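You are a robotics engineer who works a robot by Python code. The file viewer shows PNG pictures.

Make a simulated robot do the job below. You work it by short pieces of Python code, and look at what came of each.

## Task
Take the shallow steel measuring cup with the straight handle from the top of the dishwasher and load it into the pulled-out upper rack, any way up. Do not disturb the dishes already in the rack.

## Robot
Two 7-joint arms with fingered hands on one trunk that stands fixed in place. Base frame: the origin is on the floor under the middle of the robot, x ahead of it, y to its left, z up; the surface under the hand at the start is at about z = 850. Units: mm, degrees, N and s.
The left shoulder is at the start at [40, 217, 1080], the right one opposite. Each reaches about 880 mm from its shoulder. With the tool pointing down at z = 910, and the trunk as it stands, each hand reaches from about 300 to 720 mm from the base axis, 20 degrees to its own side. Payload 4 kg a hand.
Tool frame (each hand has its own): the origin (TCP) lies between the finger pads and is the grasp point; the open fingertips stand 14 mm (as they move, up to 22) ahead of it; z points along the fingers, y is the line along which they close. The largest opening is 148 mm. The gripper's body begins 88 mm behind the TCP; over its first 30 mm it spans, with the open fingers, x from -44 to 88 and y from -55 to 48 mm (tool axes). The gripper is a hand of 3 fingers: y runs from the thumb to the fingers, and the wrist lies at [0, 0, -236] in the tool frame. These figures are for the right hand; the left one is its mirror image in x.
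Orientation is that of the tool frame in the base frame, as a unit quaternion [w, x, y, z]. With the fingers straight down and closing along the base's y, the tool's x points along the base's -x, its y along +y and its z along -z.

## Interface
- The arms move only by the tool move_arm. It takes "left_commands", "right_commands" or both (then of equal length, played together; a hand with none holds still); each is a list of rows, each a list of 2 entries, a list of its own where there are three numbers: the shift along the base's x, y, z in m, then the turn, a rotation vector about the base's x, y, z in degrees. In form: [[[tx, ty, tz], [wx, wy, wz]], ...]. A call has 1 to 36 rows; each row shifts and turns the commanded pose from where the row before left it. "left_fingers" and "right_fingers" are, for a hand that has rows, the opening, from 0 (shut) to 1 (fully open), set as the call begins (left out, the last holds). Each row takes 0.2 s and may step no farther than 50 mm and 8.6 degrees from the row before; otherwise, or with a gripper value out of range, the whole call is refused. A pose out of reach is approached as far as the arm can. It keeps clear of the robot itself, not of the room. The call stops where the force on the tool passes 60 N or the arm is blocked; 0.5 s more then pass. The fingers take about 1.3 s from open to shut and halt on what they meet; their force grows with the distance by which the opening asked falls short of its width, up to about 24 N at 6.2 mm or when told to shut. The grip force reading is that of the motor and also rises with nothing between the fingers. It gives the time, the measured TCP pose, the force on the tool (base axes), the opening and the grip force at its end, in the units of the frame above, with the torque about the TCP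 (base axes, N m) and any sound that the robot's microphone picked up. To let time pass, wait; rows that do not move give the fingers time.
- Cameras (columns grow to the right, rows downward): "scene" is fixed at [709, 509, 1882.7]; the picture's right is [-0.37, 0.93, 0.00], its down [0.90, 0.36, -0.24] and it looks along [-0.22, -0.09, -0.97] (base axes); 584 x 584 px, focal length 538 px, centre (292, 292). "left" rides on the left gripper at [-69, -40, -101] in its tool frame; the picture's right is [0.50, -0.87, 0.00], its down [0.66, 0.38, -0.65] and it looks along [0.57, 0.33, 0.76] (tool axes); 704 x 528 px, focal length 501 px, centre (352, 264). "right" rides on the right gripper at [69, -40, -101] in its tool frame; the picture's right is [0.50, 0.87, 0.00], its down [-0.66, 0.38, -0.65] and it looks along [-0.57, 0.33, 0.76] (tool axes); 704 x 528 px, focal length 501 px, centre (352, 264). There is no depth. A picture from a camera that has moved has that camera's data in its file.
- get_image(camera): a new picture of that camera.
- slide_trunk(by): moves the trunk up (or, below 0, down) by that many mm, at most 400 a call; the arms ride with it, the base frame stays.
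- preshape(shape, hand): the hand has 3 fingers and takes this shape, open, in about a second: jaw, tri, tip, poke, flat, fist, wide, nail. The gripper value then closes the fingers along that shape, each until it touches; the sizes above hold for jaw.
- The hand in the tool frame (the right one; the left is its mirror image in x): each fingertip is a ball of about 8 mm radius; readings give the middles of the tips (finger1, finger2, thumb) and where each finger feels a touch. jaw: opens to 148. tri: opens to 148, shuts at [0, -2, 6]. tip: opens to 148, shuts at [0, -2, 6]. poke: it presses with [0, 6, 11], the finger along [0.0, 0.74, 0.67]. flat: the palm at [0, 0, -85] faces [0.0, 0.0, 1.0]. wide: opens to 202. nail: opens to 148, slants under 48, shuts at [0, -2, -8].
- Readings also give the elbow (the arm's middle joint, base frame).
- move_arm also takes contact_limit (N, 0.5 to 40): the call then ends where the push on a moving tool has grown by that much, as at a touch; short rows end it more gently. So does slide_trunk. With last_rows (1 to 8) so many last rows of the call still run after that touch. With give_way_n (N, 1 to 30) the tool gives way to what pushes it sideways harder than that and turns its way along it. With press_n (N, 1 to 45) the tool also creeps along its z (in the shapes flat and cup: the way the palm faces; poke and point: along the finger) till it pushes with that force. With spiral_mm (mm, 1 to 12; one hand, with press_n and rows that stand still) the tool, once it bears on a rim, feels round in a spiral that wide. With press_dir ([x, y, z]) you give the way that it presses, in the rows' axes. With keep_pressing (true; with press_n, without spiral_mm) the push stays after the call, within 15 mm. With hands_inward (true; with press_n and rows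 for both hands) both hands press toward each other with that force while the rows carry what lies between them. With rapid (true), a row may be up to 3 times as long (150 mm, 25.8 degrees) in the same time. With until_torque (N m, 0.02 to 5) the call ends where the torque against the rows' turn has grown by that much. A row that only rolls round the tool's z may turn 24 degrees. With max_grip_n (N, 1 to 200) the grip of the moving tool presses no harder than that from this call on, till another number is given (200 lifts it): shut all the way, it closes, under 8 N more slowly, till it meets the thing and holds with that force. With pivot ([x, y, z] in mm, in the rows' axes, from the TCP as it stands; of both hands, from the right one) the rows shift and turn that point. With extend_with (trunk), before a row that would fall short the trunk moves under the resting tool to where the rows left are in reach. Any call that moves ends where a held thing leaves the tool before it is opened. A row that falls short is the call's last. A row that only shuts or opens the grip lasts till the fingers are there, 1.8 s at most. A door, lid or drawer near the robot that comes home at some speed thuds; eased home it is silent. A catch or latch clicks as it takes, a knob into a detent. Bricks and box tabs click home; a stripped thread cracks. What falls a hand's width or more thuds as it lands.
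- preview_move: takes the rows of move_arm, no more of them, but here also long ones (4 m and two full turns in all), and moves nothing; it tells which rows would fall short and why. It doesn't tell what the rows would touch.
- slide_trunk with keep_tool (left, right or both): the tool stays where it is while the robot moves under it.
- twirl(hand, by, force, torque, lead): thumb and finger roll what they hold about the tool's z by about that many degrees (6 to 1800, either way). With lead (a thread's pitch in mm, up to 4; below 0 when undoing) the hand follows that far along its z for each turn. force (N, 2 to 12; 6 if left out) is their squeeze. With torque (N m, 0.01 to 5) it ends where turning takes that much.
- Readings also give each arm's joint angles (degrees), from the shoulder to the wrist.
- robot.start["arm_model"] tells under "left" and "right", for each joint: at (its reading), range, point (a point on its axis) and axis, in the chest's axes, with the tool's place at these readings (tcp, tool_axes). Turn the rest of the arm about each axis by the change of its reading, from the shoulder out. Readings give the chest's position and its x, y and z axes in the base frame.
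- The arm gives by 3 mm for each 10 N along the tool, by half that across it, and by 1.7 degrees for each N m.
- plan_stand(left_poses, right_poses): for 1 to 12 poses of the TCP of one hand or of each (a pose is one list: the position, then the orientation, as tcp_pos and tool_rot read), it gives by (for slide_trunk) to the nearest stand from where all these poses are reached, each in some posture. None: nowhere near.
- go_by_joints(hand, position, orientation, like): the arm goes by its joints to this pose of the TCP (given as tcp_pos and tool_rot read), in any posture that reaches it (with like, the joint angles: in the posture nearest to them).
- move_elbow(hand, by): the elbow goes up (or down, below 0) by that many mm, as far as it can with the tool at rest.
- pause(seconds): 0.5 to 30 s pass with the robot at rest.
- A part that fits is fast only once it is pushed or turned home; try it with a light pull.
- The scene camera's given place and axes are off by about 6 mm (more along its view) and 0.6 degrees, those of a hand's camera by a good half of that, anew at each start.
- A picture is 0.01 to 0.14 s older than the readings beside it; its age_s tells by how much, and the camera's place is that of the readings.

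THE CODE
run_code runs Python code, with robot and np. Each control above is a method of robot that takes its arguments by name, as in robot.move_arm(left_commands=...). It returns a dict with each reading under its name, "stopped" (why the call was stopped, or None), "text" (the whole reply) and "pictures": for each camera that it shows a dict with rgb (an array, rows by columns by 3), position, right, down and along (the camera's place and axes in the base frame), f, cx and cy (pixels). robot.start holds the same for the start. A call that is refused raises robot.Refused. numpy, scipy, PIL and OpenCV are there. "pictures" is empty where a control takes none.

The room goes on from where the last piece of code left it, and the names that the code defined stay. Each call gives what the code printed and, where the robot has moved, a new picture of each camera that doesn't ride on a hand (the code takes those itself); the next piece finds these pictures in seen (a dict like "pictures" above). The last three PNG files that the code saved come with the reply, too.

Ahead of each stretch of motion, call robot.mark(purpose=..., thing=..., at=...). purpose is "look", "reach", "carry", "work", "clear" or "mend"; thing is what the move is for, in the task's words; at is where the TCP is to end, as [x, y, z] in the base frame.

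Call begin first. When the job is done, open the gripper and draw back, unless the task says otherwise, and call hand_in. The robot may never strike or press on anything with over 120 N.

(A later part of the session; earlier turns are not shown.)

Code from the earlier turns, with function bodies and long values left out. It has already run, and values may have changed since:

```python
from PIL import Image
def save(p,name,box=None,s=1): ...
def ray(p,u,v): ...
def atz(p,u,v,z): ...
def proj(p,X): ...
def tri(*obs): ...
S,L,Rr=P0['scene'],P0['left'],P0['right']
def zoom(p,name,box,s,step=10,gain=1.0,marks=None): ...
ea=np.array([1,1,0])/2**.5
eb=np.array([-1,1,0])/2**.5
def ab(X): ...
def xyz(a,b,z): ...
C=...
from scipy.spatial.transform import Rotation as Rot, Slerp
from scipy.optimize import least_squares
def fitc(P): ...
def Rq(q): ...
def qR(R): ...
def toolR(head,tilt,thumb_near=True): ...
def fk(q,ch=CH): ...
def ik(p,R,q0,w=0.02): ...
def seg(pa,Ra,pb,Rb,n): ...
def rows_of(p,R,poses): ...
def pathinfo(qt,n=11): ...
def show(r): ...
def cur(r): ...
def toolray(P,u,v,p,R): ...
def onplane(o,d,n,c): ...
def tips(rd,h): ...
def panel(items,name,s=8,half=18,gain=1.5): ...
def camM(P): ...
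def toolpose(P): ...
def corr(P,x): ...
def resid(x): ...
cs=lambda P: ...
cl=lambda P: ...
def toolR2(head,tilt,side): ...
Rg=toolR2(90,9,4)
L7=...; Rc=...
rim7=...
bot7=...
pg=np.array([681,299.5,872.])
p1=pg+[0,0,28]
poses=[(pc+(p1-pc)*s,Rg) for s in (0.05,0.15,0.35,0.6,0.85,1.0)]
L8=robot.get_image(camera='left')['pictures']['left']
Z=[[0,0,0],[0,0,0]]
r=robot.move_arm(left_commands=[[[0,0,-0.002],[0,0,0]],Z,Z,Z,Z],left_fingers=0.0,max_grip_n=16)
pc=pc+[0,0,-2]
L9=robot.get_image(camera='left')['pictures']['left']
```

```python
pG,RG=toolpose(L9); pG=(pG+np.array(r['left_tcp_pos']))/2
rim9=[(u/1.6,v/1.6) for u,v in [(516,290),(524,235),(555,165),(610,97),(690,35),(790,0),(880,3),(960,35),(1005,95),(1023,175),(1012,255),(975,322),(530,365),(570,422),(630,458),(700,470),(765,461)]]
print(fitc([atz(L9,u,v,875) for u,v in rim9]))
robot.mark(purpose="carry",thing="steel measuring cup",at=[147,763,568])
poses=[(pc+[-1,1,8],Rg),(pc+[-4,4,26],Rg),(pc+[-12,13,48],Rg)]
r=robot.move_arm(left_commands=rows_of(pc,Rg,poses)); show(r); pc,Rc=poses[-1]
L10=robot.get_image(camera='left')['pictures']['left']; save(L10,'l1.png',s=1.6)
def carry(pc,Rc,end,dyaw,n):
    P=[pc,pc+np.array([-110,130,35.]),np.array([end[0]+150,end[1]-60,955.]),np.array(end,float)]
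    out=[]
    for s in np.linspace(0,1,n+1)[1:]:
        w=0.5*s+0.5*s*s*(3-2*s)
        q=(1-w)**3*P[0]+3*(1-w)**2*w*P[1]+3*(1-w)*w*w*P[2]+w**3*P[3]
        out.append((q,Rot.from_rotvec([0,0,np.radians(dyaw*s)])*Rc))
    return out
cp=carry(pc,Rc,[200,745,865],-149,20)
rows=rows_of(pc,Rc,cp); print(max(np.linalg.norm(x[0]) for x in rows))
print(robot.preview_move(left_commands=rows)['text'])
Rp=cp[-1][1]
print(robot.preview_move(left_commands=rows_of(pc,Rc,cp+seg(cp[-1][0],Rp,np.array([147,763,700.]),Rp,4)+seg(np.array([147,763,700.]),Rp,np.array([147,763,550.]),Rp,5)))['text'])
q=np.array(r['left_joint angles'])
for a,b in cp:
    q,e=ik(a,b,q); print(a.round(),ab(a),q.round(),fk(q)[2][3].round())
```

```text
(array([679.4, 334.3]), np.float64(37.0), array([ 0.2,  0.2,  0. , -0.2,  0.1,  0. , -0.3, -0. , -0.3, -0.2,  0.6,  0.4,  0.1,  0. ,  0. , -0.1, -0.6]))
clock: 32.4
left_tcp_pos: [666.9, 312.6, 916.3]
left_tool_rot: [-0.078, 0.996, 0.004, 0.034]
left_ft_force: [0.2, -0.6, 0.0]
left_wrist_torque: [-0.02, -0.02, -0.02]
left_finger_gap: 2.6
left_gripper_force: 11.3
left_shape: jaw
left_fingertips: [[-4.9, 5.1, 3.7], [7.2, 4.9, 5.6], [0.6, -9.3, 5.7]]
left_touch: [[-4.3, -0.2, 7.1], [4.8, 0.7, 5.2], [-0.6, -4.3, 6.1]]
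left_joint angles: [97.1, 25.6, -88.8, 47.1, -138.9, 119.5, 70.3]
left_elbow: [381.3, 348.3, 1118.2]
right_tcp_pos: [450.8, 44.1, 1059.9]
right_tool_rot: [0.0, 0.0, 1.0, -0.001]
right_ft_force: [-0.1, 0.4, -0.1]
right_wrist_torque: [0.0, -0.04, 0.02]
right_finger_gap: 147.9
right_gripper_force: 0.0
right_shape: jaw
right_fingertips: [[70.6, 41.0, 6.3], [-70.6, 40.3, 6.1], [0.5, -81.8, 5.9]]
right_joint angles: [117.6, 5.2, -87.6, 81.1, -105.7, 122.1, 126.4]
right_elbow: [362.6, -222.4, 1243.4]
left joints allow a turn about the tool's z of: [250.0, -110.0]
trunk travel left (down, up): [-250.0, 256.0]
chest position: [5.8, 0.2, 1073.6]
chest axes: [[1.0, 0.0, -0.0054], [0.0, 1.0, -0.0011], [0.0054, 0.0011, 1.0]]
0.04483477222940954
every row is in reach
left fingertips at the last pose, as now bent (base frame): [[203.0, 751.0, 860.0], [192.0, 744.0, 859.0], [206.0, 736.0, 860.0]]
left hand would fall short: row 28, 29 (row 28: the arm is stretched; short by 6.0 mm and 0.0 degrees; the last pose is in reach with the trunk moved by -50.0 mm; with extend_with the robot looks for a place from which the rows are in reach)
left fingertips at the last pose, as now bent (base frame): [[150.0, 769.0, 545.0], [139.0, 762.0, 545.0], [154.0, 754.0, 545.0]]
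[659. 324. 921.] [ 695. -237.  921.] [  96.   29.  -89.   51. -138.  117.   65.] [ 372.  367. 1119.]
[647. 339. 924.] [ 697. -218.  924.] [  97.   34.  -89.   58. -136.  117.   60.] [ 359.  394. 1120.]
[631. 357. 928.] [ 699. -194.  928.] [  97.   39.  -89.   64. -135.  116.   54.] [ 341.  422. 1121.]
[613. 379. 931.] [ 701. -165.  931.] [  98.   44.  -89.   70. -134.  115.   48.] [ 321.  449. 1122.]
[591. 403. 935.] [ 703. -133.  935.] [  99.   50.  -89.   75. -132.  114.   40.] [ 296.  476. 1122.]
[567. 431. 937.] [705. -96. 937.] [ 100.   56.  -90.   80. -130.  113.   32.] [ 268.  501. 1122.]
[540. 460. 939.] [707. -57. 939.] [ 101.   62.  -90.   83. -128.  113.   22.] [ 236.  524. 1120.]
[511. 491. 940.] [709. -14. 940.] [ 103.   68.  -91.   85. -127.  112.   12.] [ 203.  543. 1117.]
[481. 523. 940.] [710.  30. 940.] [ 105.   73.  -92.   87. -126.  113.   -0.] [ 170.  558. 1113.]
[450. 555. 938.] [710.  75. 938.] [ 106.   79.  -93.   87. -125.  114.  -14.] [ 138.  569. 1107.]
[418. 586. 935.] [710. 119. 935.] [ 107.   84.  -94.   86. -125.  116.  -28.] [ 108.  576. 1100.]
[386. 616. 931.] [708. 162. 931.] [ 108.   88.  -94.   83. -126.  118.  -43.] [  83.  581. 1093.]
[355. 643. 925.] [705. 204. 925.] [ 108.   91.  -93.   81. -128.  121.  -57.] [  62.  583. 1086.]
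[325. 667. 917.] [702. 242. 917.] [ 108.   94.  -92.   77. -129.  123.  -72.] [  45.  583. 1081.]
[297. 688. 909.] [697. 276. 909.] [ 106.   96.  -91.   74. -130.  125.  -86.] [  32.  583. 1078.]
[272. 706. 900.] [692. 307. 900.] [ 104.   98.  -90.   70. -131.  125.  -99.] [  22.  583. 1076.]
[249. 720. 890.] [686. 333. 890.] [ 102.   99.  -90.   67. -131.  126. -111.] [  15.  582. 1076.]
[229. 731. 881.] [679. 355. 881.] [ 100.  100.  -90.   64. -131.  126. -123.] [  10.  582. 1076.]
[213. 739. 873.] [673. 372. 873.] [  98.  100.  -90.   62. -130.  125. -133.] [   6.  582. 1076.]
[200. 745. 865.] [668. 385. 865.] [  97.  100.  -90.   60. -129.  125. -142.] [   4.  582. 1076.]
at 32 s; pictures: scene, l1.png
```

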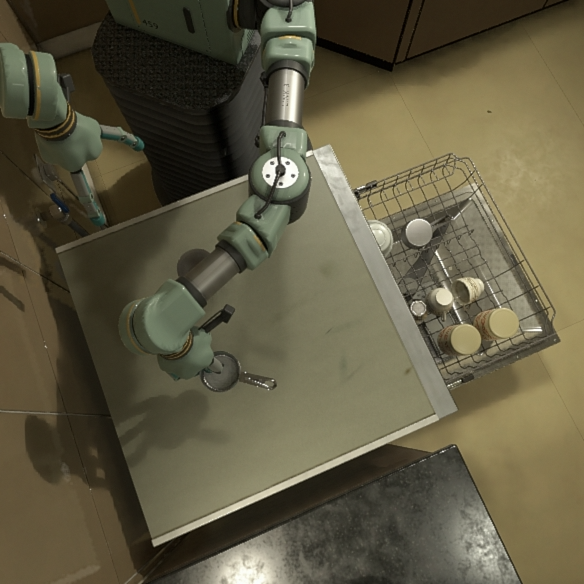

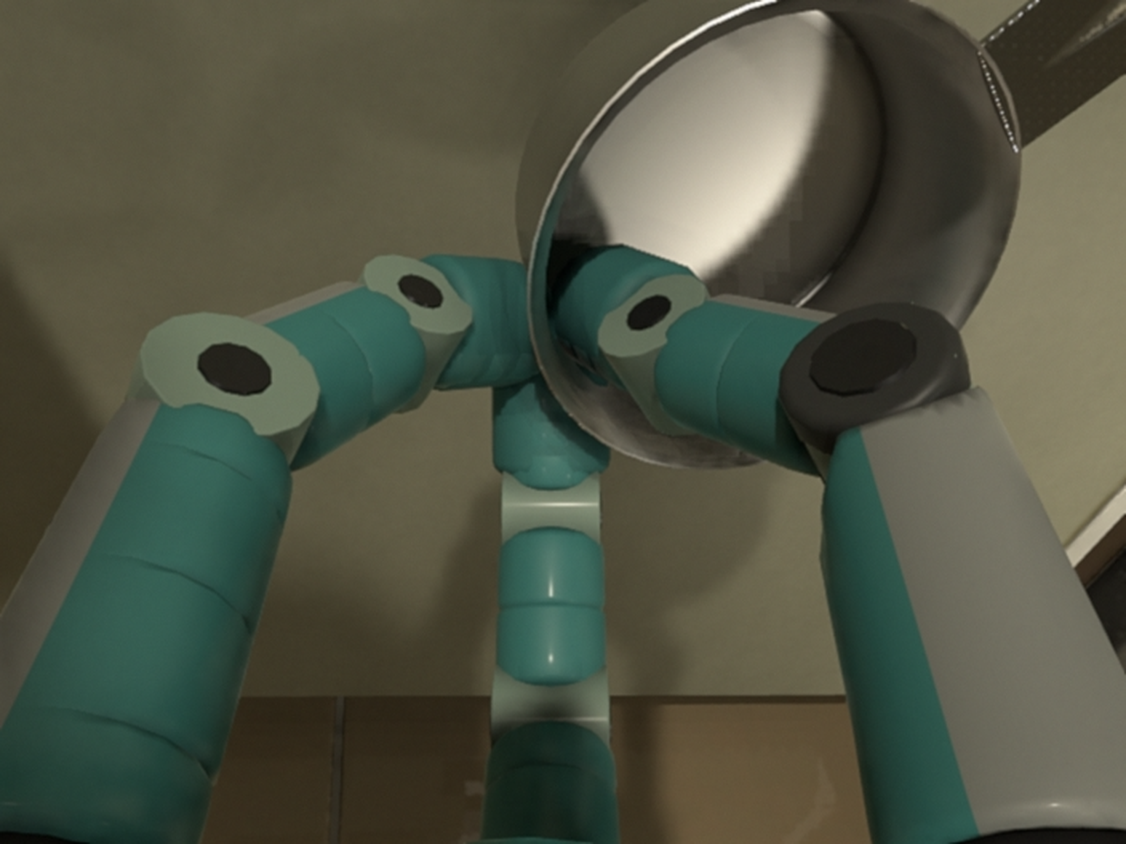

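```python
r=robot.move_arm(left_commands=rows); show(r); pc,Rc=cp[-1]
L11=robot.get_image(camera='left')['pictures']['left']; save(L11,'l1.png',s=1.6)
print(toolpose(L11)[0],pc)
```

```text
clock: 38.0
left_tcp_pos: [201.5, 743.6, 863.3]
left_tool_rot: [-0.011, -0.271, 0.959, -0.087]
left_ft_force: [0.5, 0.0, -0.6]
left_wrist_torque: [0.03, 0.02, -0.01]
left_finger_gap: 3.7
left_gripper_force: 11.5
left_shape: jaw
left_fingertips: [[-5.4, 4.1, 4.7], [6.5, 4.2, 5.4], [0.6, -9.3, 5.7]]
left_touch: [[-5.1, -0.3, 7.0], [4.5, -0.5, 5.0], [-0.2, -3.6, 5.2]]
left_joint angles: [95.1, 101.1, -87.9, 61.5, -129.6, 125.3, -141.0]
left_elbow: [-1.4, 579.9, 1075.5]
right_tcp_pos: [450.6, 44.2, 1059.9]
right_tool_rot: [0.0, 0.0, 1.0, -0.001]
right_ft_force: [-0.2, 0.2, 0.5]
right_wrist_torque: [0.01, 0.01, 0.01]
right_finger_gap: 147.9
right_gripper_force: 0.1
right_shape: jaw
right_fingertips: [[70.6, 41.0, 6.3], [-70.6, 40.3, 6.1], [0.5, -81.8, 5.9]]
right_joint angles: [117.2, 5.5, -87.7, 81.3, -105.8, 121.8, 126.4]
right_elbow: [367.9, -225.3, 1242.5]
left joints allow a turn about the tool's z of: [30.0, -330.0]
trunk travel left (down, up): [-250.0, 256.0]
chest position: [3.8, 3.7, 1075.7]
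chest axes: [[1.0, 0.0, -0.0031], [0.0, 1.0, -0.003], [0.0031, 0.003, 1.0]]
[202.04470613 744.42520611 862.98135503] [200. 745. 865.]
at 38 s; pictures: scene, l1.png
```

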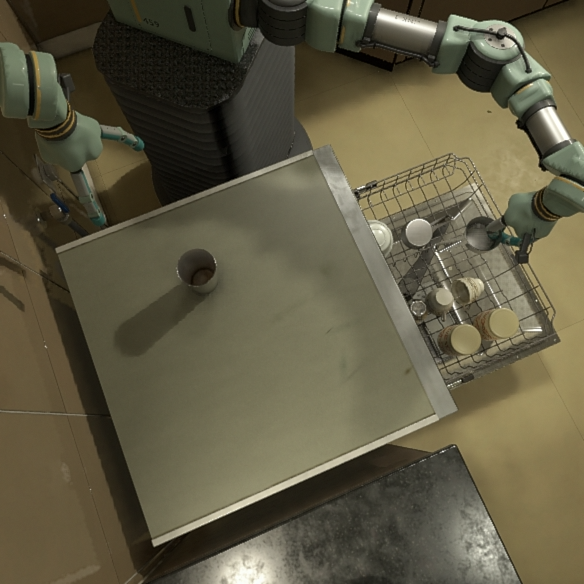

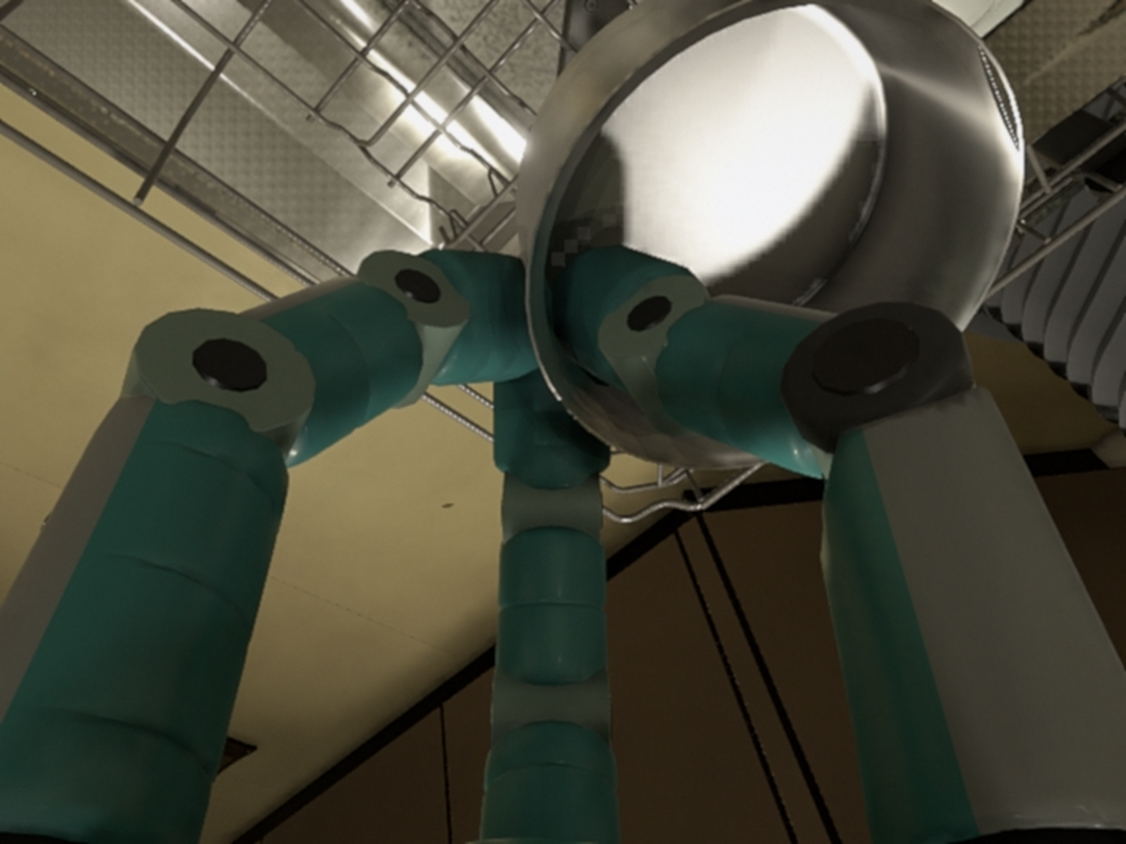

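```python
S11=seen['scene']
Xs={k:tri((cl(L),*l),(cs(S),*s))[0] for k,(l,s) in C.items()}
for k,X in Xs.items(): print(k,proj(cl(L11),X).round())
zoom(cl(L11),'l1.png',(70,0,380,180),4.5,step=20,gain=1.2,marks=list(Xs.values()))
zoom(L,'r1.png',(170,110,280,230),9,step=10,gain=1.3)
zoom(cs(S11),'s1.png',(400,180,550,310),7,gain=1.4)
```

```text
w1 [365. 306.]
w2 [331. 285.]
x1 [376. 224.]
x2 [342. 197.]
w3 [294. 158.]
tine [284. 153.]
w4 [244. 114.]
w5 [232.  89.]
w6 [196.  75.]
w7 [ 88. 124.]
w8 [94. -4.]
corner [433. 316.]
corner2 [391. 325.]
shelf [412. 271.]
hend [374. 160.]
cupbase [449.  74.]
lyingfoot [170. -17.]
lyingmouth [ 240. -104.]
w2b [375. 170.]
w4b [278.  81.]
w4c [313.  45.]
w6b [230.  37.]
w6c [269.  -4.]
at 38 s; pictures: l1.png, r1.png, s1.png
```

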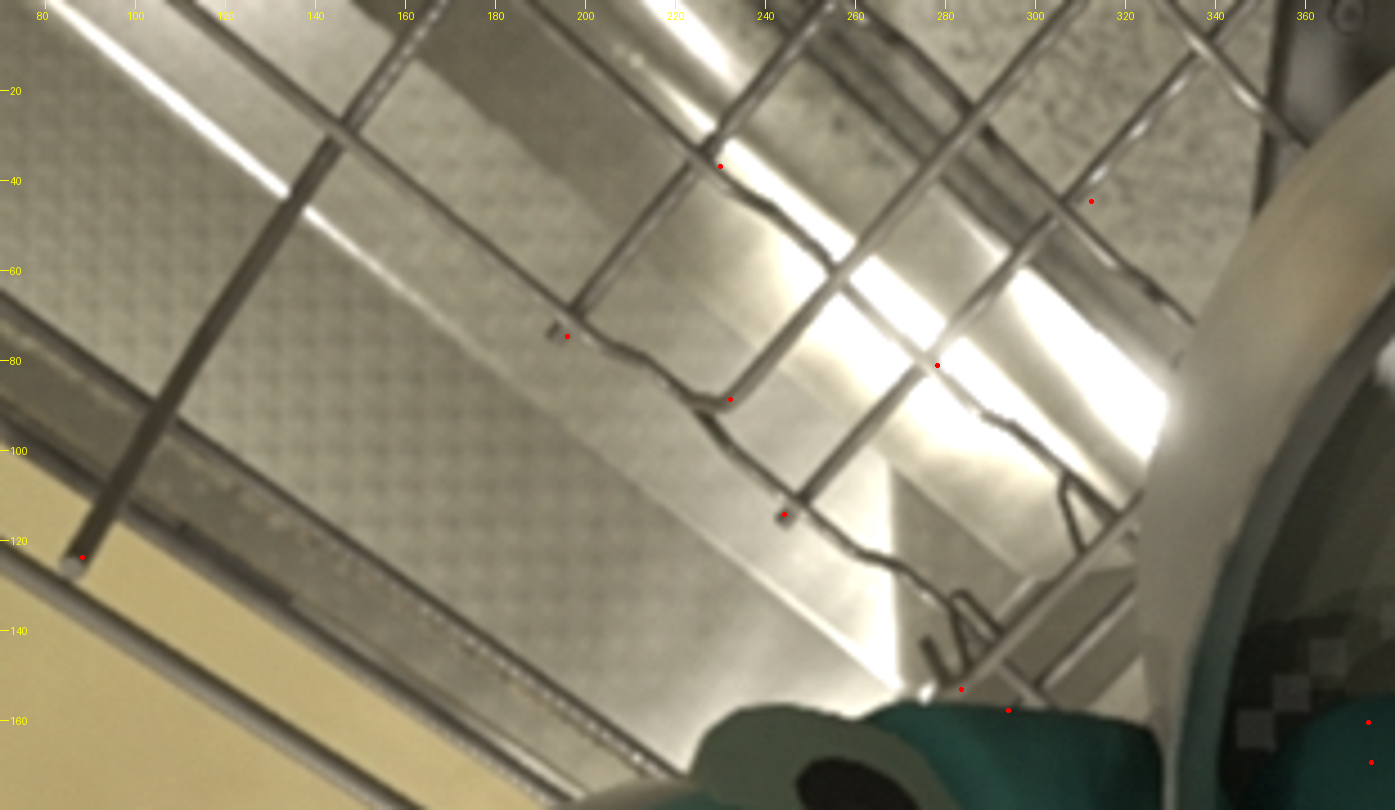

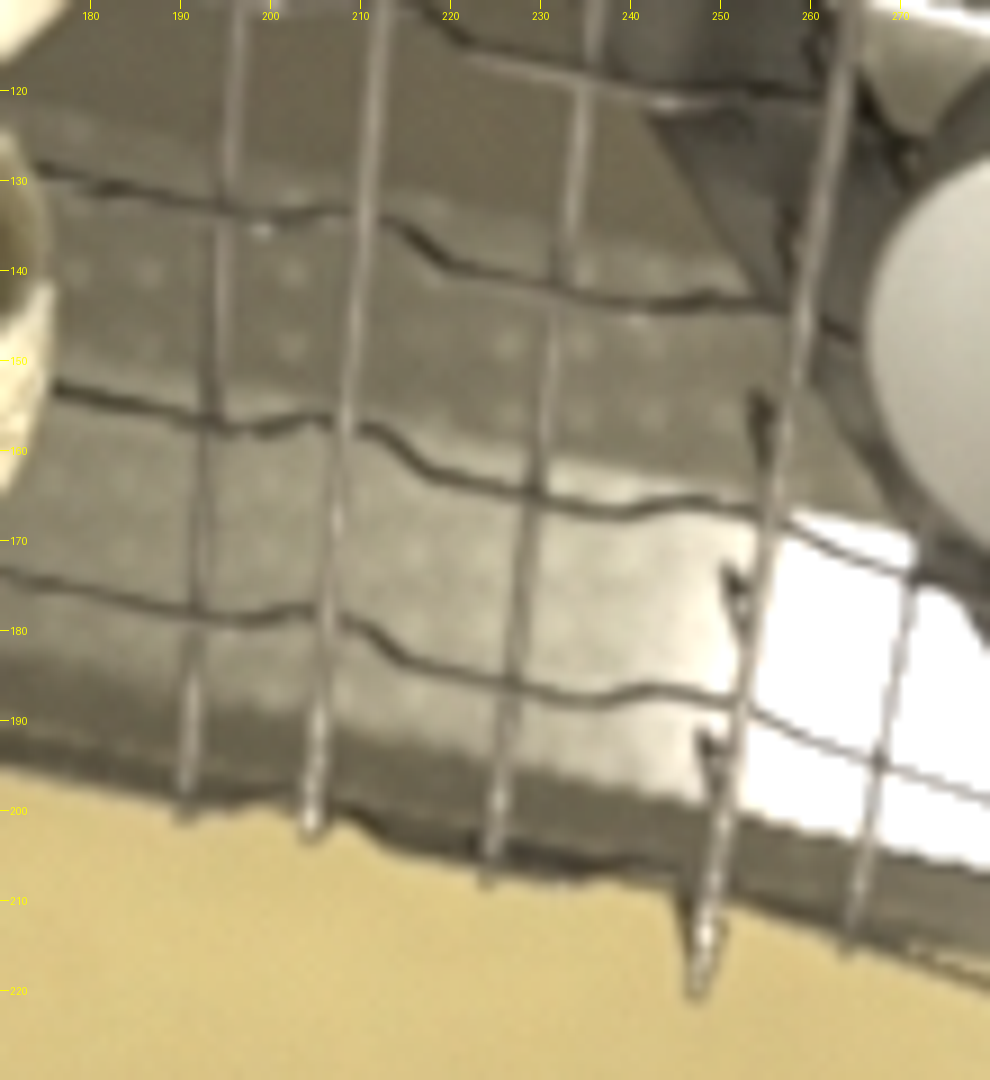

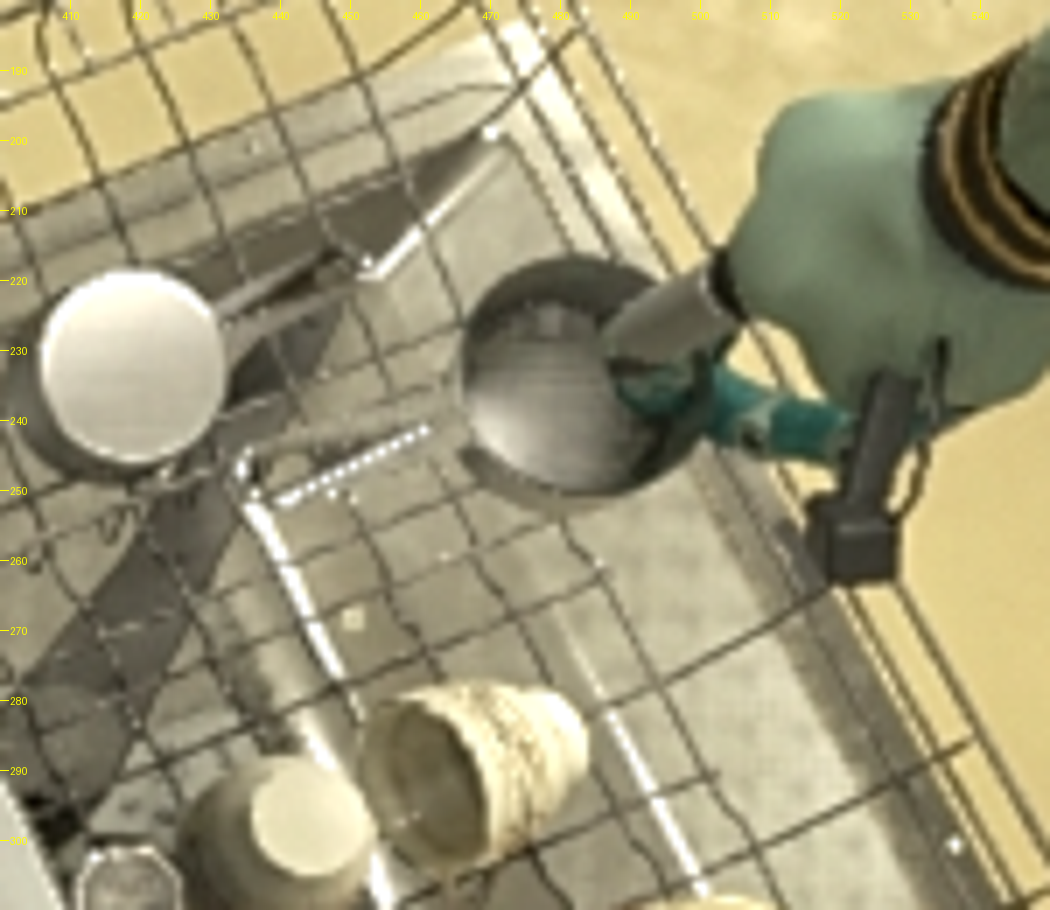

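```python
C2={'w6x1':((197,70),(191,199.5)),'w6x2':((226.5,35.5),(192,178.5)),'w4x1':((247.5,110.5),(225,205.5)),'w4x2':((276,80),(227,186.5)),'w4x3':((306,46),(229.5,165)),'w4x4':((337,10),(232,142)),
'w5end':((229.5,90),(204.5,202.5)),'railend':((281,153),(247.5,220)),'w7top':((86,126),(137,257)),'w7x1':((146,28.5),(160,194)),'corner2':((390.6,325),(343,296)),'corner':((437.5,317.5),(367.5,283)),
'post1':((283.5,132),(248,191.5)),'post2':((307,105.5),(251,173)),'kink1':((261,122.5),(234,207)),'kink2':((288,92),(236,188.5)),'dip1':((271,126),(240,205.5)),'dip2':((295,94.5),(243,186.7)),'w3x1':((299.5,153),(265,214))}
for k,(a,b) in C2.items():
    X,e=tri((cl(L11),*a),(cl(L),*b)); X2,e2=tri((L11,*a),(L,*b)); print(k,ab(X),e,ab(X2),e2)
def plane(P,a,b):
    o,d1=ray(P,*a);_,d2=ray(P,*b); n=np.cross(d1,d2); n/=np.linalg.norm(n); return n,n@o
def lineat(p1,p2,bs):
    return [ab(np.linalg.solve(np.array([p1[0],p2[0],eb]),[p1[1],p2[1],b])) for b in bs]
for nm,a,b,s in [('w5',((231.5,88),(310,0)),((205,199),(212.5,112)),((480,254),(430,274.5))),('w4',((247.5,110.5),(337,10)),((225,205.5),(236,112)),((478,246),(425,267.5))),('rail',((283,151),(323,112)),((248.5,215),(264,112)),((470,232),(393,262)))]:
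    print(nm,lineat(plane(cl(L11),*a),plane(cl(L),*b),(460,400,350)))
# dishes from the start picture, at plausible heights
for nm,uv,z in [('lying mouth edge',(176,140),585),('lying body',(173,160),575),('lying foot',(166,172),570),('white cup edge',(185,92),560),('steel cup edge',(266,150),589)]:
    print(nm,ab(atz(cl(L),*uv,z)),ab(atz(cl(L),*uv,z+15)))
for nm,uv,z in [('lying mouth edge',(458,279),585),('lying body',(470,277),575),('lying foot',(479,278.5),570),('white cup edge',(434,289),560)]:
    print(nm,ab(atz(cs(S),*uv,z)),ab(atz(cs(S),*uv,z+15)))
# held cup
p,R=toolpose(L11)
Cg=RG.inv().apply(np.array([681.5,333.5,875])-pG); print('cup centre (rim) in tool',Cg, ab(p+R.apply(Cg)),ab(p))
print(tri((cs(S11),483,235),(cl(L11),*proj(L9,[679.4,334.3,875]))))
hz=(p+R.apply(Cg))[2]
print(ab(atz(cs(S11),483.5,234,hz)),ab(atz(cs(S11),433.5,249,hz)))
```

```text
w6x1 [670. 475. 545.] [1.2, 1.2] [674. 474. 547.] [2.1, 2.1]
w6x2 [670. 438. 545.] [0.4, 0.4] [674. 437. 548.] [1.2, 1.2]
w4x1 [620. 475. 542.] [0.9, 0.9] [624. 474. 544.] [1.7, 1.7]
w4x2 [621. 438. 545.] [0.8, 0.8] [624. 437. 547.] [1.6, 1.6]
w4x3 [621. 402. 545.] [0.7, 0.7] [625. 401. 547.] [1.5, 1.5]
w4x4 [622. 366. 544.] [0.6, 0.6] [625. 365. 545.] [1.3, 1.3]
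w5end [647. 464. 561.] [0.3, 0.3] [651. 464. 563.] [0.5, 0.5]
railend [582. 478. 563.] [0.2, 0.2] [586. 477. 565.] [0.6, 0.6]
w7top [714. 514. 649.] [0.5, 0.5] [719. 513. 652.] [0.6, 0.6]
w7x1 [714. 474. 548.] [1.5, 1.5] [718. 473. 551.] [2.3, 2.3]
corner2 [425. 512. 650.] [0.4, 0.4] [427. 512. 652.] [0.1, 0.1]
corner [398. 477. 651.] [0.8, 0.8] [400. 477. 653.] [0.4, 0.4]
post1 [585. 467. 518.] [10.0, 10.0] [589. 467. 520.] [9.3, 9.3]
post2 [585. 435. 514.] [9.9, 9.9] [589. 435. 516.] [9.2, 9.2]
kink1 [606. 474. 543.] [0.2, 0.2] [610. 474. 545.] [0.6, 0.6]
kink2 [607. 439. 545.] [0.3, 0.3] [611. 438. 547.] [1.1, 1.1]
dip1 [598. 471. 541.] [0.7, 0.7] [601. 470. 543.] [0.1, 0.1]
dip2 [599. 438. 537.] [0.7, 0.7] [602. 437. 538.] [1.5, 1.5]
w3x1 [560. 475. 541.] [1.3, 1.3] [563. 475. 542.] [2.0, 2.0]
w5 [array([647., 460., 562.]), array([647., 400., 565.]), array([646., 350., 568.])]
w4 [array([620., 460., 539.]), array([621., 400., 539.]), array([621., 350., 540.])]
rail [array([582., 460., 565.]), array([583., 400., 570.]), array([583., 350., 574.])]
lying mouth edge [685. 359. 585.] [682. 351. 600.]
lying body [691. 396. 575.] [687. 387. 590.]
lying foot [700. 421. 570.] [696. 410. 585.]
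white cup edge [683. 305. 560.] [680. 298. 575.]
steel cup edge [572. 341. 589.] [572. 333. 604.]
lying mouth edge [686. 372. 585.] [688. 366. 600.]
lying body [692. 406. 575.] [694. 399. 590.]
lying foot [703. 427. 570.] [705. 420. 585.]
white cup edge [683. 314. 560.] [685. 309. 575.]
cup centre (rim) in tool [ -0.42948707 -34.8164717    0.33802529] [662. 350. 868.] [669. 384. 863.]
(array([218.6, 713.7, 864.3]), [3.2, 3.2])
[660. 347. 868.] [650. 242. 868.]
at 38 s; pictures: none, as the robot has not moved
```

```python
rim11=[(u/1.6,v/1.6) for u,v in [(525,290),(532,235),(553,183),(600,108),(690,32),(760,1),(920,5),(970,36),(1008,95),(1025,165),(1016,240),(975,315),(537,355),(570,412),(625,453),(700,469),(765,463)]]
p,R=toolpose(L11); Lc=cl(L11)
def rres(x):
    n=Rot.from_rotvec([x[3],x[4],0]).apply([0,0,1]); o=[]
    for u,v in rim11:
        a,d=ray(Lc,u,v); X=onplane(a,d,n,n@x[:3]); o.append(np.linalg.norm(X-x[:3])-36.3)
    return o
s=least_squares(rres,np.r_[p+R.apply(Cg),0,0]); n=Rot.from_rotvec([*s.x[3:],0]).apply([0,0,1])
print(ab(s.x[:3]),n@ea,n@eb,np.round(s.fun,1)); Ct=R.inv().apply(s.x[:3]-p); nt=R.inv().apply(n); print(Ct,nt)
Bt=Ct-25.5*nt   # middle of the cup's bottom, tool frame
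nw=np.array([0,0,1.])*np.cos(np.radians(15))-ea*np.sin(np.radians(15))
Ry=Rot.from_rotvec([0,0,np.radians(3)])*Rc
n1=Ry.apply(nt); ax=np.cross(n1,nw); Rp=Rot.from_rotvec(ax/np.linalg.norm(ax)*np.arcsin(np.linalg.norm(ax)))*Ry
pp=xyz(626,396,560)-Rp.apply(Bt); print(pp,ab(pp),Rp.apply([0,0,1])@ea,Rp.apply([0,0,1])@eb)
ph=pp+[0,0,36]
sl=Slerp([0,1],Rot.concatenate([Rc,Rp])); poses=[]
for s_ in np.linspace(0,1,12)[1:]:
    w=s_*s_*(3-2*s_); wl=min(1,w*1.3); q=pc+(ph-pc)*wl; q[2]=pc[2]+(ph[2]-pc[2])*w; poses.append((q,sl(wl)))
rows=rows_of(pc,Rc,poses); print(max(np.linalg.norm(x[0]) for x in rows))
pv=robot.preview_move(left_commands=rows_of(pc,Rc,poses+seg(ph,Rp,pp-[0,0,12],Rp,3))); print(pv['text'])
if 'every row is in reach' in pv['text']:
    robot.mark(purpose="carry",thing="steel measuring cup",at=list(map(float,pp)))
    r=robot.move_arm(left_commands=rows); show(r); pc,Rc=poses[-1]
    L12=robot.get_image(camera='left')['pictures']['left']; save(L12,'l1.png',s=1.6)
    print(toolpose(L12)[0],pc)
```

```text
[658. 351. 866.] 0.0055687638348414946 -0.020912693326882552 [ 0.1  0.1 -0.2  0.   0.1  0.1 -0.   0.  -0.3  0.1  0.5 -0.3 -0.2 -0.1  0.2  0.  -0.1]
[  3.3267378  -34.08691007   2.18369634] [ 0.05680467 -0.17821655 -0.98235029]
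[142.22230636 748.45372845 583.15460869] [630. 429. 583.] 0.16761979442381753 -0.16414663074984198
0.03496287110830347
every row is in reach
left fingertips at the last pose, as now bent (base frame): [[147.0, 755.0, 568.0], [137.0, 748.0, 564.0], [150.0, 741.0, 566.0]]
clock: 40.7
left_tcp_pos: [142.5, 746.7, 616.5]
left_tool_rot: [0.114, -0.281, 0.952, -0.035]
left_ft_force: [-0.3, 0.5, -0.7]
left_wrist_torque: [0.05, -0.01, -0.01]
left_finger_gap: 3.7
left_gripper_force: 11.4
left_shape: jaw
left_fingertips: [[-5.8, 4.4, 5.5], [6.5, 4.2, 5.4], [0.6, -9.3, 5.7]]
left_touch: [[-5.2, -0.1, 7.1], [4.4, 0.4, 4.0], [0.2, -4.6, 4.4]]
left_joint angles: [135.1, 123.9, -136.1, 64.7, -119.7, 77.6, -129.6]
left_elbow: [-75.8, 532.9, 930.9]
right_tcp_pos: [450.5, 44.2, 1060.0]
right_tool_rot: [0.0, 0.001, 1.0, -0.001]
right_ft_force: [0.0, 0.1, -0.8]
right_wrist_torque: [-0.05, 0.0, -0.01]
right_finger_gap: 147.9
right_gripper_force: 0.1
right_shape: jaw
right_fingertips: [[70.6, 41.0, 6.3], [-70.6, 40.3, 6.1], [0.5, -81.8, 5.9]]
right_joint angles: [117.0, 5.5, -87.8, 81.3, -105.8, 121.7, 126.4]
right_elbow: [367.9, -225.3, 1242.5]
left joints allow a turn about the tool's z of: [40.0, -320.0]
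trunk travel left (down, up): [-250.0, 256.0]
chest position: [2.2, 4.2, 1076.9]
chest axes: [[1.0, 0.0, -0.0026], [0.0, 1.0, -0.0028], [0.0026, 0.0028, 1.0]]
[142.25559487 746.17717519 615.3592285 ] [142.22230636 748.45372845 619.15460869]
at 41 s; pictures: scene, l1.png
```

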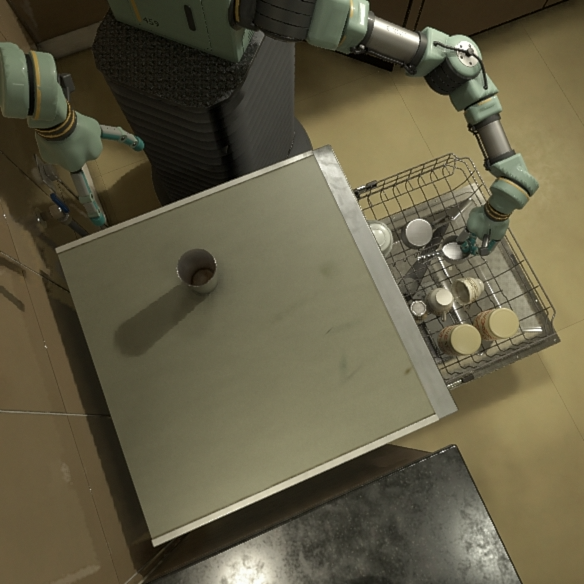

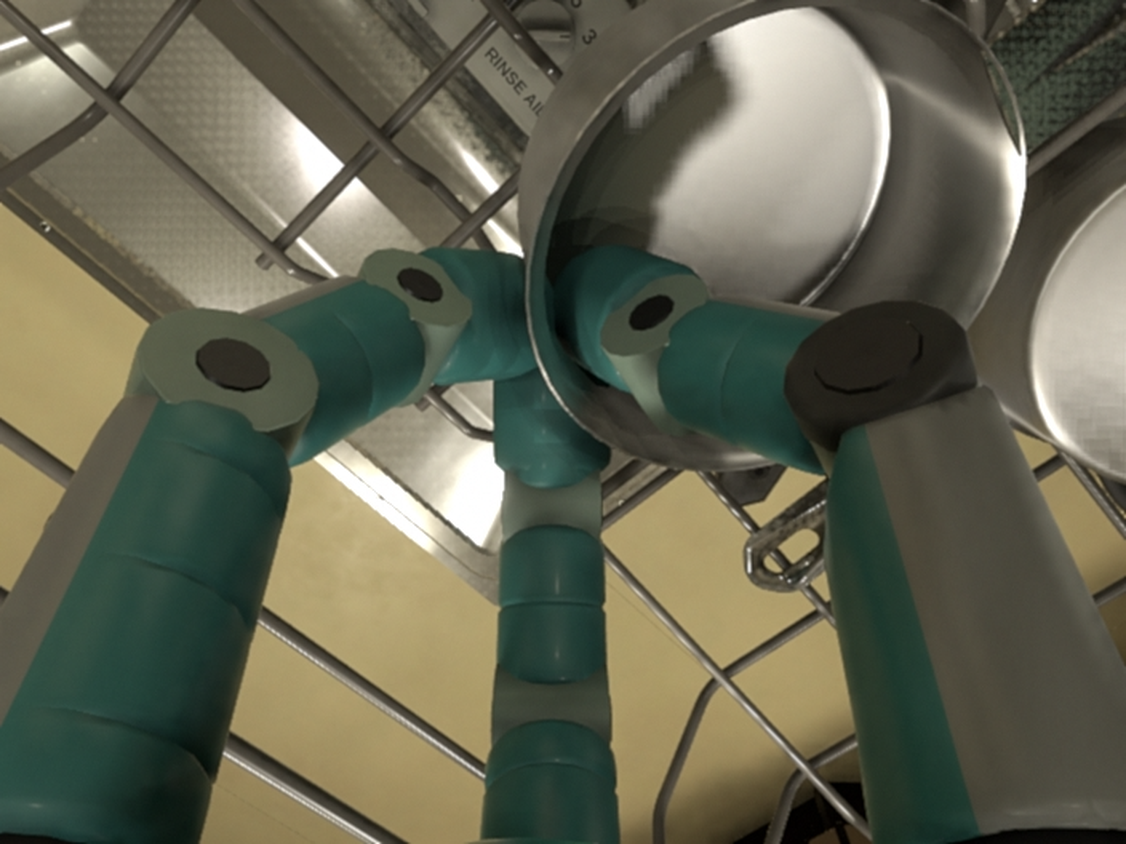

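```python
Lc=cl(L12)
for k,uv in {'w6x1':(272,253),'w6x2':(380,141),'w7x1':(112,103),'w4x1':(428,396)}.items():
    uv=(uv[0]/1.6,uv[1]/1.6)
    X,e=tri((Lc,*uv),(cl(L11),*C2[k][0]),(cl(L),*C2[k][1])); print(k,ab(X),e,ab(atz(Lc,*uv,545)))
print('w5',lineat(plane(Lc,(445/1.6,246/1.6),(518/1.6,180/1.6)),plane(cl(L),(205,199),(212.5,112)),(440,400)))
print('w5 at 564',ab(atz(Lc,445/1.6,246/1.6,564)),ab(atz(Lc,518/1.6,180/1.6,564)))
print('rail at 567',ab(atz(Lc,605/1.6,500/1.6,567)),ab(atz(Lc,655/1.6,465/1.6,567)),ab(atz(Lc,1030/1.6,165/1.6,572)),ab(atz(Lc,1126/1.6,95/1.6,572)))
p,R=toolpose(L12); print('cup bottom',ab(p+R.apply(Bt)))
zoom(cs(seen['scene']),'s1.png',(395,195,515,315),8,gain=1.4)
```

```text
w6x1 [671. 475. 545.] [0.9, 1.4, 1.2] [671. 476. 545.]
w6x2 [671. 439. 544.] [0.8, 0.8, 0.3] [671. 439. 545.]
w7x1 [714. 474. 547.] [0.7, 1.7, 1.3] [714. 475. 545.]
w4x1 [621. 476. 541.] [1.7, 1.7, 0.7] [622. 476. 545.]
w5 [array([647., 440., 561.]), array([646., 400., 566.])]
w5 at 564 [647. 440. 564.] [647. 420. 564.]
rail at 567 [580. 455. 567.] [579. 441. 567.] [584. 346. 572.] [584. 327. 572.]
cup bottom [624. 394. 592.]
at 41 s; pictures: s1.png
```

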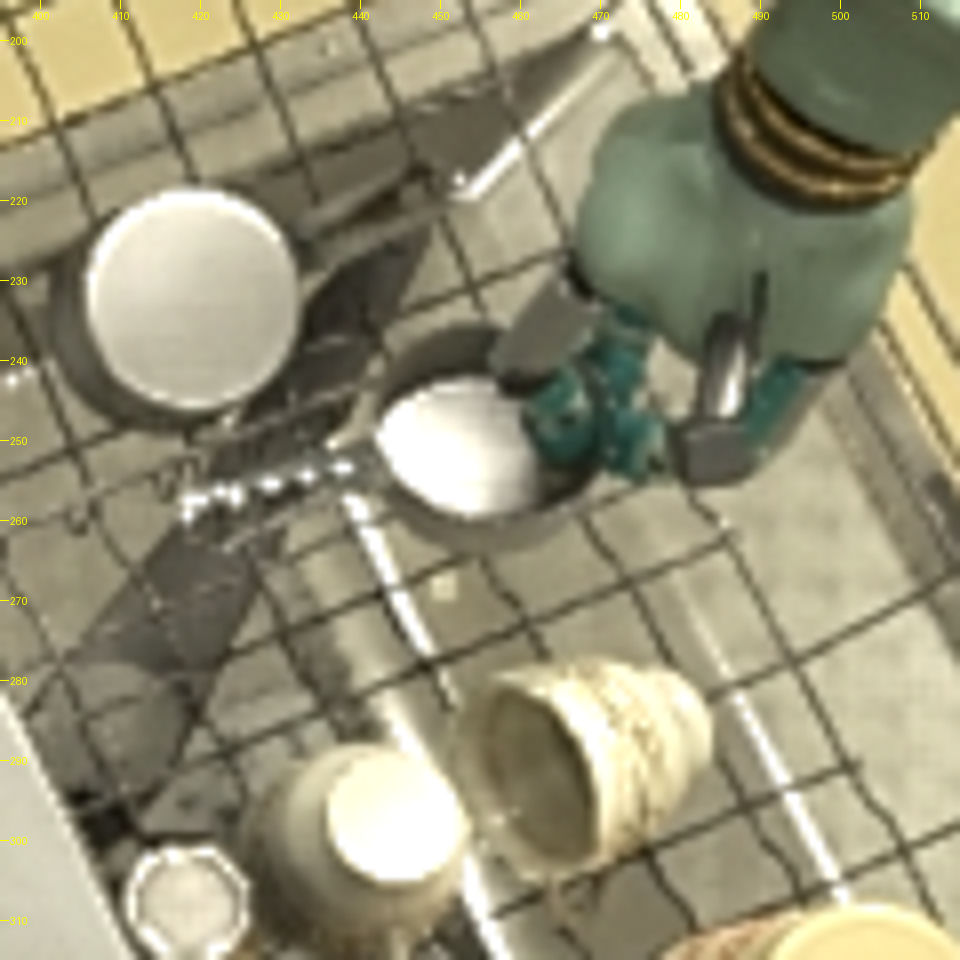

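```python
dz=[7,7,6,5,4,3,3,2,2]
rows=[[[0.0007/9,0.0007/9,-d/1000],[0,0,0]] for d in dz]
r=robot.move_arm(left_commands=rows,contact_limit=2.0); show(r)
L13=robot.get_image(camera='left')['pictures']['left']; save(L13,'l1.png',s=1.6)
p,R=toolpose(L13); print('cup bottom',ab(p+R.apply(Bt)))
```

```text
clock: 42.8
left_tcp_pos: [143.1, 747.6, 588.9]
left_tool_rot: [0.114, -0.281, 0.952, -0.036]
left_ft_force: [-1.0, 0.1, 0.6]
left_wrist_torque: [0.01, 0.0, -0.02]
left_finger_gap: 3.2
left_gripper_force: 11.6
left_shape: jaw
left_fingertips: [[-5.8, 4.4, 5.5], [6.5, 4.2, 5.4], [0.6, -9.3, 5.7]]
left_touch: [[-5.4, -0.5, 6.3], [5.0, 0.4, 4.2], [-1.9, -3.5, 4.9]]
left_joint angles: [141.7, 124.7, -140.7, 58.9, -120.8, 76.2, -132.9]
left_elbow: [-60.2, 527.4, 912.2]
right_tcp_pos: [450.5, 44.5, 1059.8]
right_tool_rot: [0.0, 0.0, 1.0, -0.001]
right_ft_force: [-0.4, -0.5, 0.2]
right_wrist_torque: [-0.01, -0.02, 0.02]
right_finger_gap: 147.9
right_gripper_force: 0.1
right_shape: jaw
right_fingertips: [[70.6, 41.0, 6.3], [-70.6, 40.3, 6.1], [0.5, -81.8, 5.9]]
right_joint angles: [116.9, 5.4, -87.8, 81.3, -105.9, 121.7, 126.5]
right_elbow: [363.3, -220.4, 1247.8]
left joints allow a turn about the tool's z of: [40.0, -320.0]
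trunk travel left (down, up): [-249.0, 257.0]
chest position: [2.2, 4.2, 1077.3]
chest axes: [[1.0, 0.0, -0.0026], [0.0, 1.0, -0.0028], [0.0026, 0.0028, 1.0]]
stopped in row 7 (left hand): the force on the tool changed by as much as was asked; the commanded pose now lies on the row's line, as far along as the tool got
cup bottom [627. 396. 566.]
at 43 s; pictures: scene, l1.png
```

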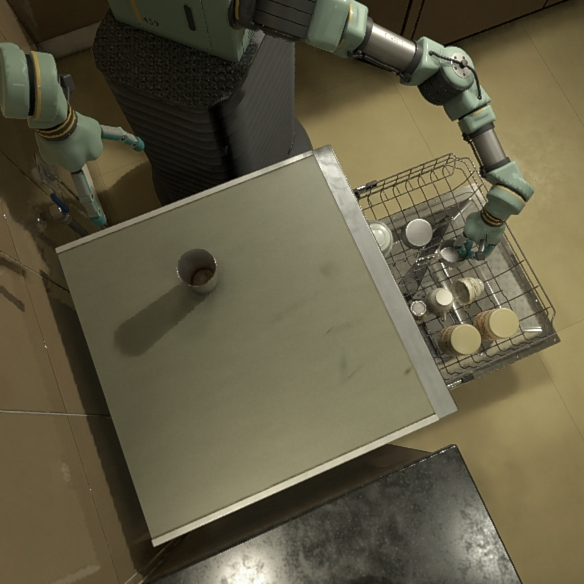

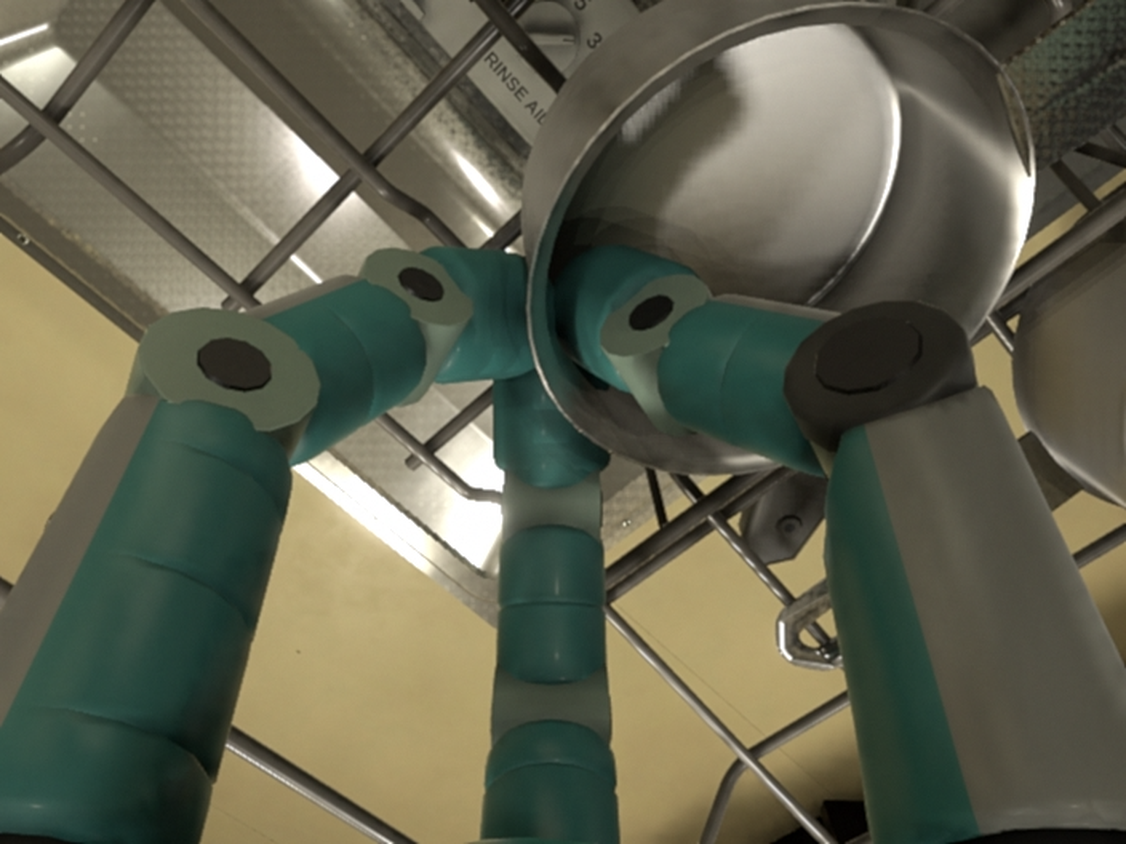

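```python
robot.mark(purpose="clear",thing="steel measuring cup",at=[135,755,790])
r=robot.move_arm(left_commands=[Z,Z,Z,Z],left_fingers=0.27); show(r)
L14=robot.get_image(camera='left')['pictures']['left']; save(L14,'l1.png',s=1.6)
```

```text
clock: 44.8
left_tcp_pos: [142.9, 747.5, 589.1]
left_tool_rot: [0.113, -0.281, 0.953, -0.032]
left_ft_force: [1.6, -0.4, 0.1]
left_mean force: [0.02, 0.09, 0.11]
left_wrist_torque: [-0.02, 0.02, -0.04]
left_finger_gap: 40.2
left_gripper_force: 0.1
left_shape: jaw
left_fingertips: [[-24.4, 14.7, 5.8], [24.4, 13.6, 6.0], [0.3, -27.6, 6.3]]
left_joint angles: [141.4, 124.8, -140.6, 59.6, -121.2, 75.8, -132.1]
left_elbow: [-61.2, 528.9, 915.4]
right_tcp_pos: [450.5, 44.2, 1059.9]
right_tool_rot: [0.0, 0.0, 1.0, -0.001]
right_ft_force: [-0.4, 0.6, 0.4]
right_mean force: [0.07, -0.15, -0.01]
right_wrist_torque: [-0.04, -0.01, -0.01]
right_finger_gap: 147.9
right_gripper_force: 0.0
right_shape: jaw
right_fingertips: [[70.6, 41.0, 6.3], [-70.6, 40.3, 6.1], [0.5, -81.8, 5.9]]
right_joint angles: [116.9, 5.5, -87.8, 81.4, -105.9, 121.7, 126.5]
right_elbow: [366.8, -221.3, 1241.8]
left joints allow a turn about the tool's z of: [40.0, -320.0]
trunk travel left (down, up): [-249.0, 257.0]
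chest position: [2.2, 4.1, 1077.3]
chest axes: [[1.0, 0.0, -0.0026], [0.0, 1.0, -0.0027], [0.0026, 0.0027, 1.0]]
at 45 s; pictures: scene, l1.png
```

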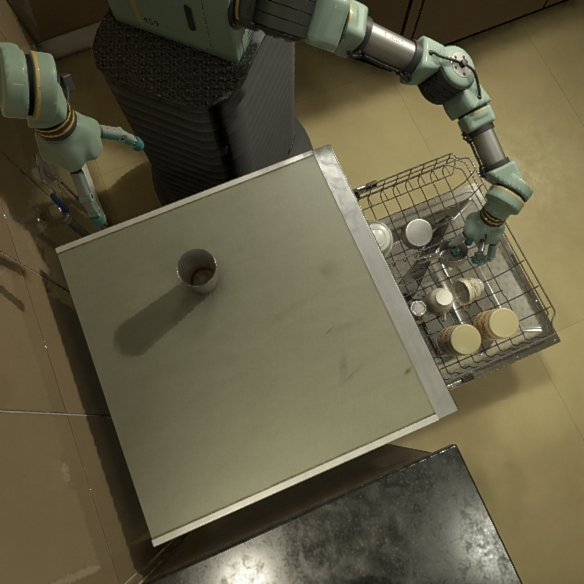

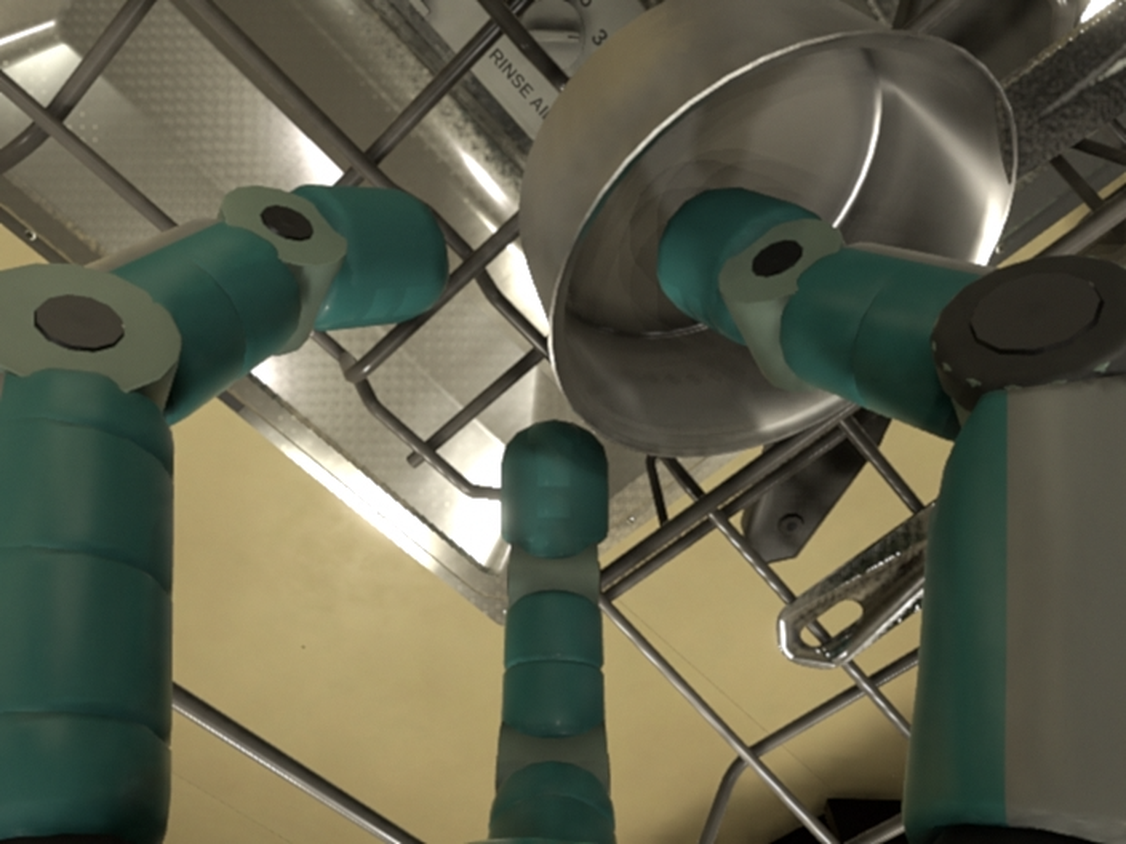

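```python
st_=[(-1.5,-0.3,7),(-3,-0.7,14),(-3,-1,22),(-2,0,32),(0,0,40),(0,0,40)]
rows=[[list(map(float,xyz(*s)/1000)),[0,0,0]] for s in st_]
rows2=[[list(map(float,xyz(*s)/1000)),[0,0,0]] for s in [(0,0,35),(0,0,30),(0,0,22),(0,0,12),(0,0,5)]]
pv=robot.preview_move(left_commands=rows+rows2); print(pv['text'])
r=robot.move_arm(left_commands=rows); print(r['left_tcp_pos'],r['stopped'],r.get('left_touch'))
r=robot.move_arm(left_commands=rows2,left_fingers=1.0); show(r)
L15=robot.get_image(camera='left')['pictures']['left']; save(L15,'l1.png',s=1.6)
SF=robot.get_image(camera='scene')['pictures']['scene']
box=(360,190,540,370)
a=Image.fromarray(np.asarray(S['rgb']).astype('uint8')).crop(box).resize((720,720),Image.BICUBIC); b=Image.fromarray(np.asarray(SF['rgb']).astype('uint8')).crop(box).resize((720,720),Image.BICUBIC)
o=Image.new('RGB',(1440,720)); o.paste(a,(0,0)); o.paste(b,(720,0)); o.save('s1.png')
```

```text
every row is in reach
left fingertips at the last pose, as now bent (base frame): [[153.0, 765.0, 846.0], [113.0, 739.0, 837.0], [155.0, 717.0, 847.0]]
[141.3, 738.2, 742.2] None None
clock: 48.1
left_tcp_pos: [138.4, 739.9, 849.6]
left_tool_rot: [0.113, -0.281, 0.953, -0.032]
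left_ft_force: [-0.6, 0.6, 0.4]
left_wrist_torque: [-0.02, 0.0, 0.0]
left_finger_gap: 147.8
left_gripper_force: 0.0
left_shape: jaw
left_fingertips: [[-70.1, 40.7, 6.3], [70.1, 41.2, 5.9], [-0.2, -83.2, 6.0]]
left_joint angles: [101.6, 121.1, -91.6, 84.0, -121.9, 104.8, -127.3]
left_elbow: [-119.1, 544.7, 1046.3]
right_tcp_pos: [450.4, 44.2, 1059.9]
right_tool_rot: [0.0, 0.0, 1.0, -0.001]
right_ft_force: [-0.2, 1.5, 0.5]
right_wrist_torque: [-0.01, 0.0, -0.02]
right_finger_gap: 147.9
right_gripper_force: 0.0
right_shape: jaw
right_fingertips: [[70.6, 41.0, 6.3], [-70.6, 40.3, 6.1], [0.5, -81.8, 5.9]]
right_joint angles: [116.6, 5.6, -87.8, 81.7, -106.0, 121.4, 126.8]
right_elbow: [367.8, -220.1, 1246.0]
left joints allow a turn about the tool's z of: [50.0, -320.0]
trunk travel left (down, up): [-249.0, 257.0]
chest position: [2.2, 2.9, 1080.6]
chest axes: [[1.0, 0.0, -0.0024], [0.0, 1.0, -0.0028], [0.0024, 0.0028, 1.0]]
at 48 s; pictures: scene, l1.png, s1.png
```

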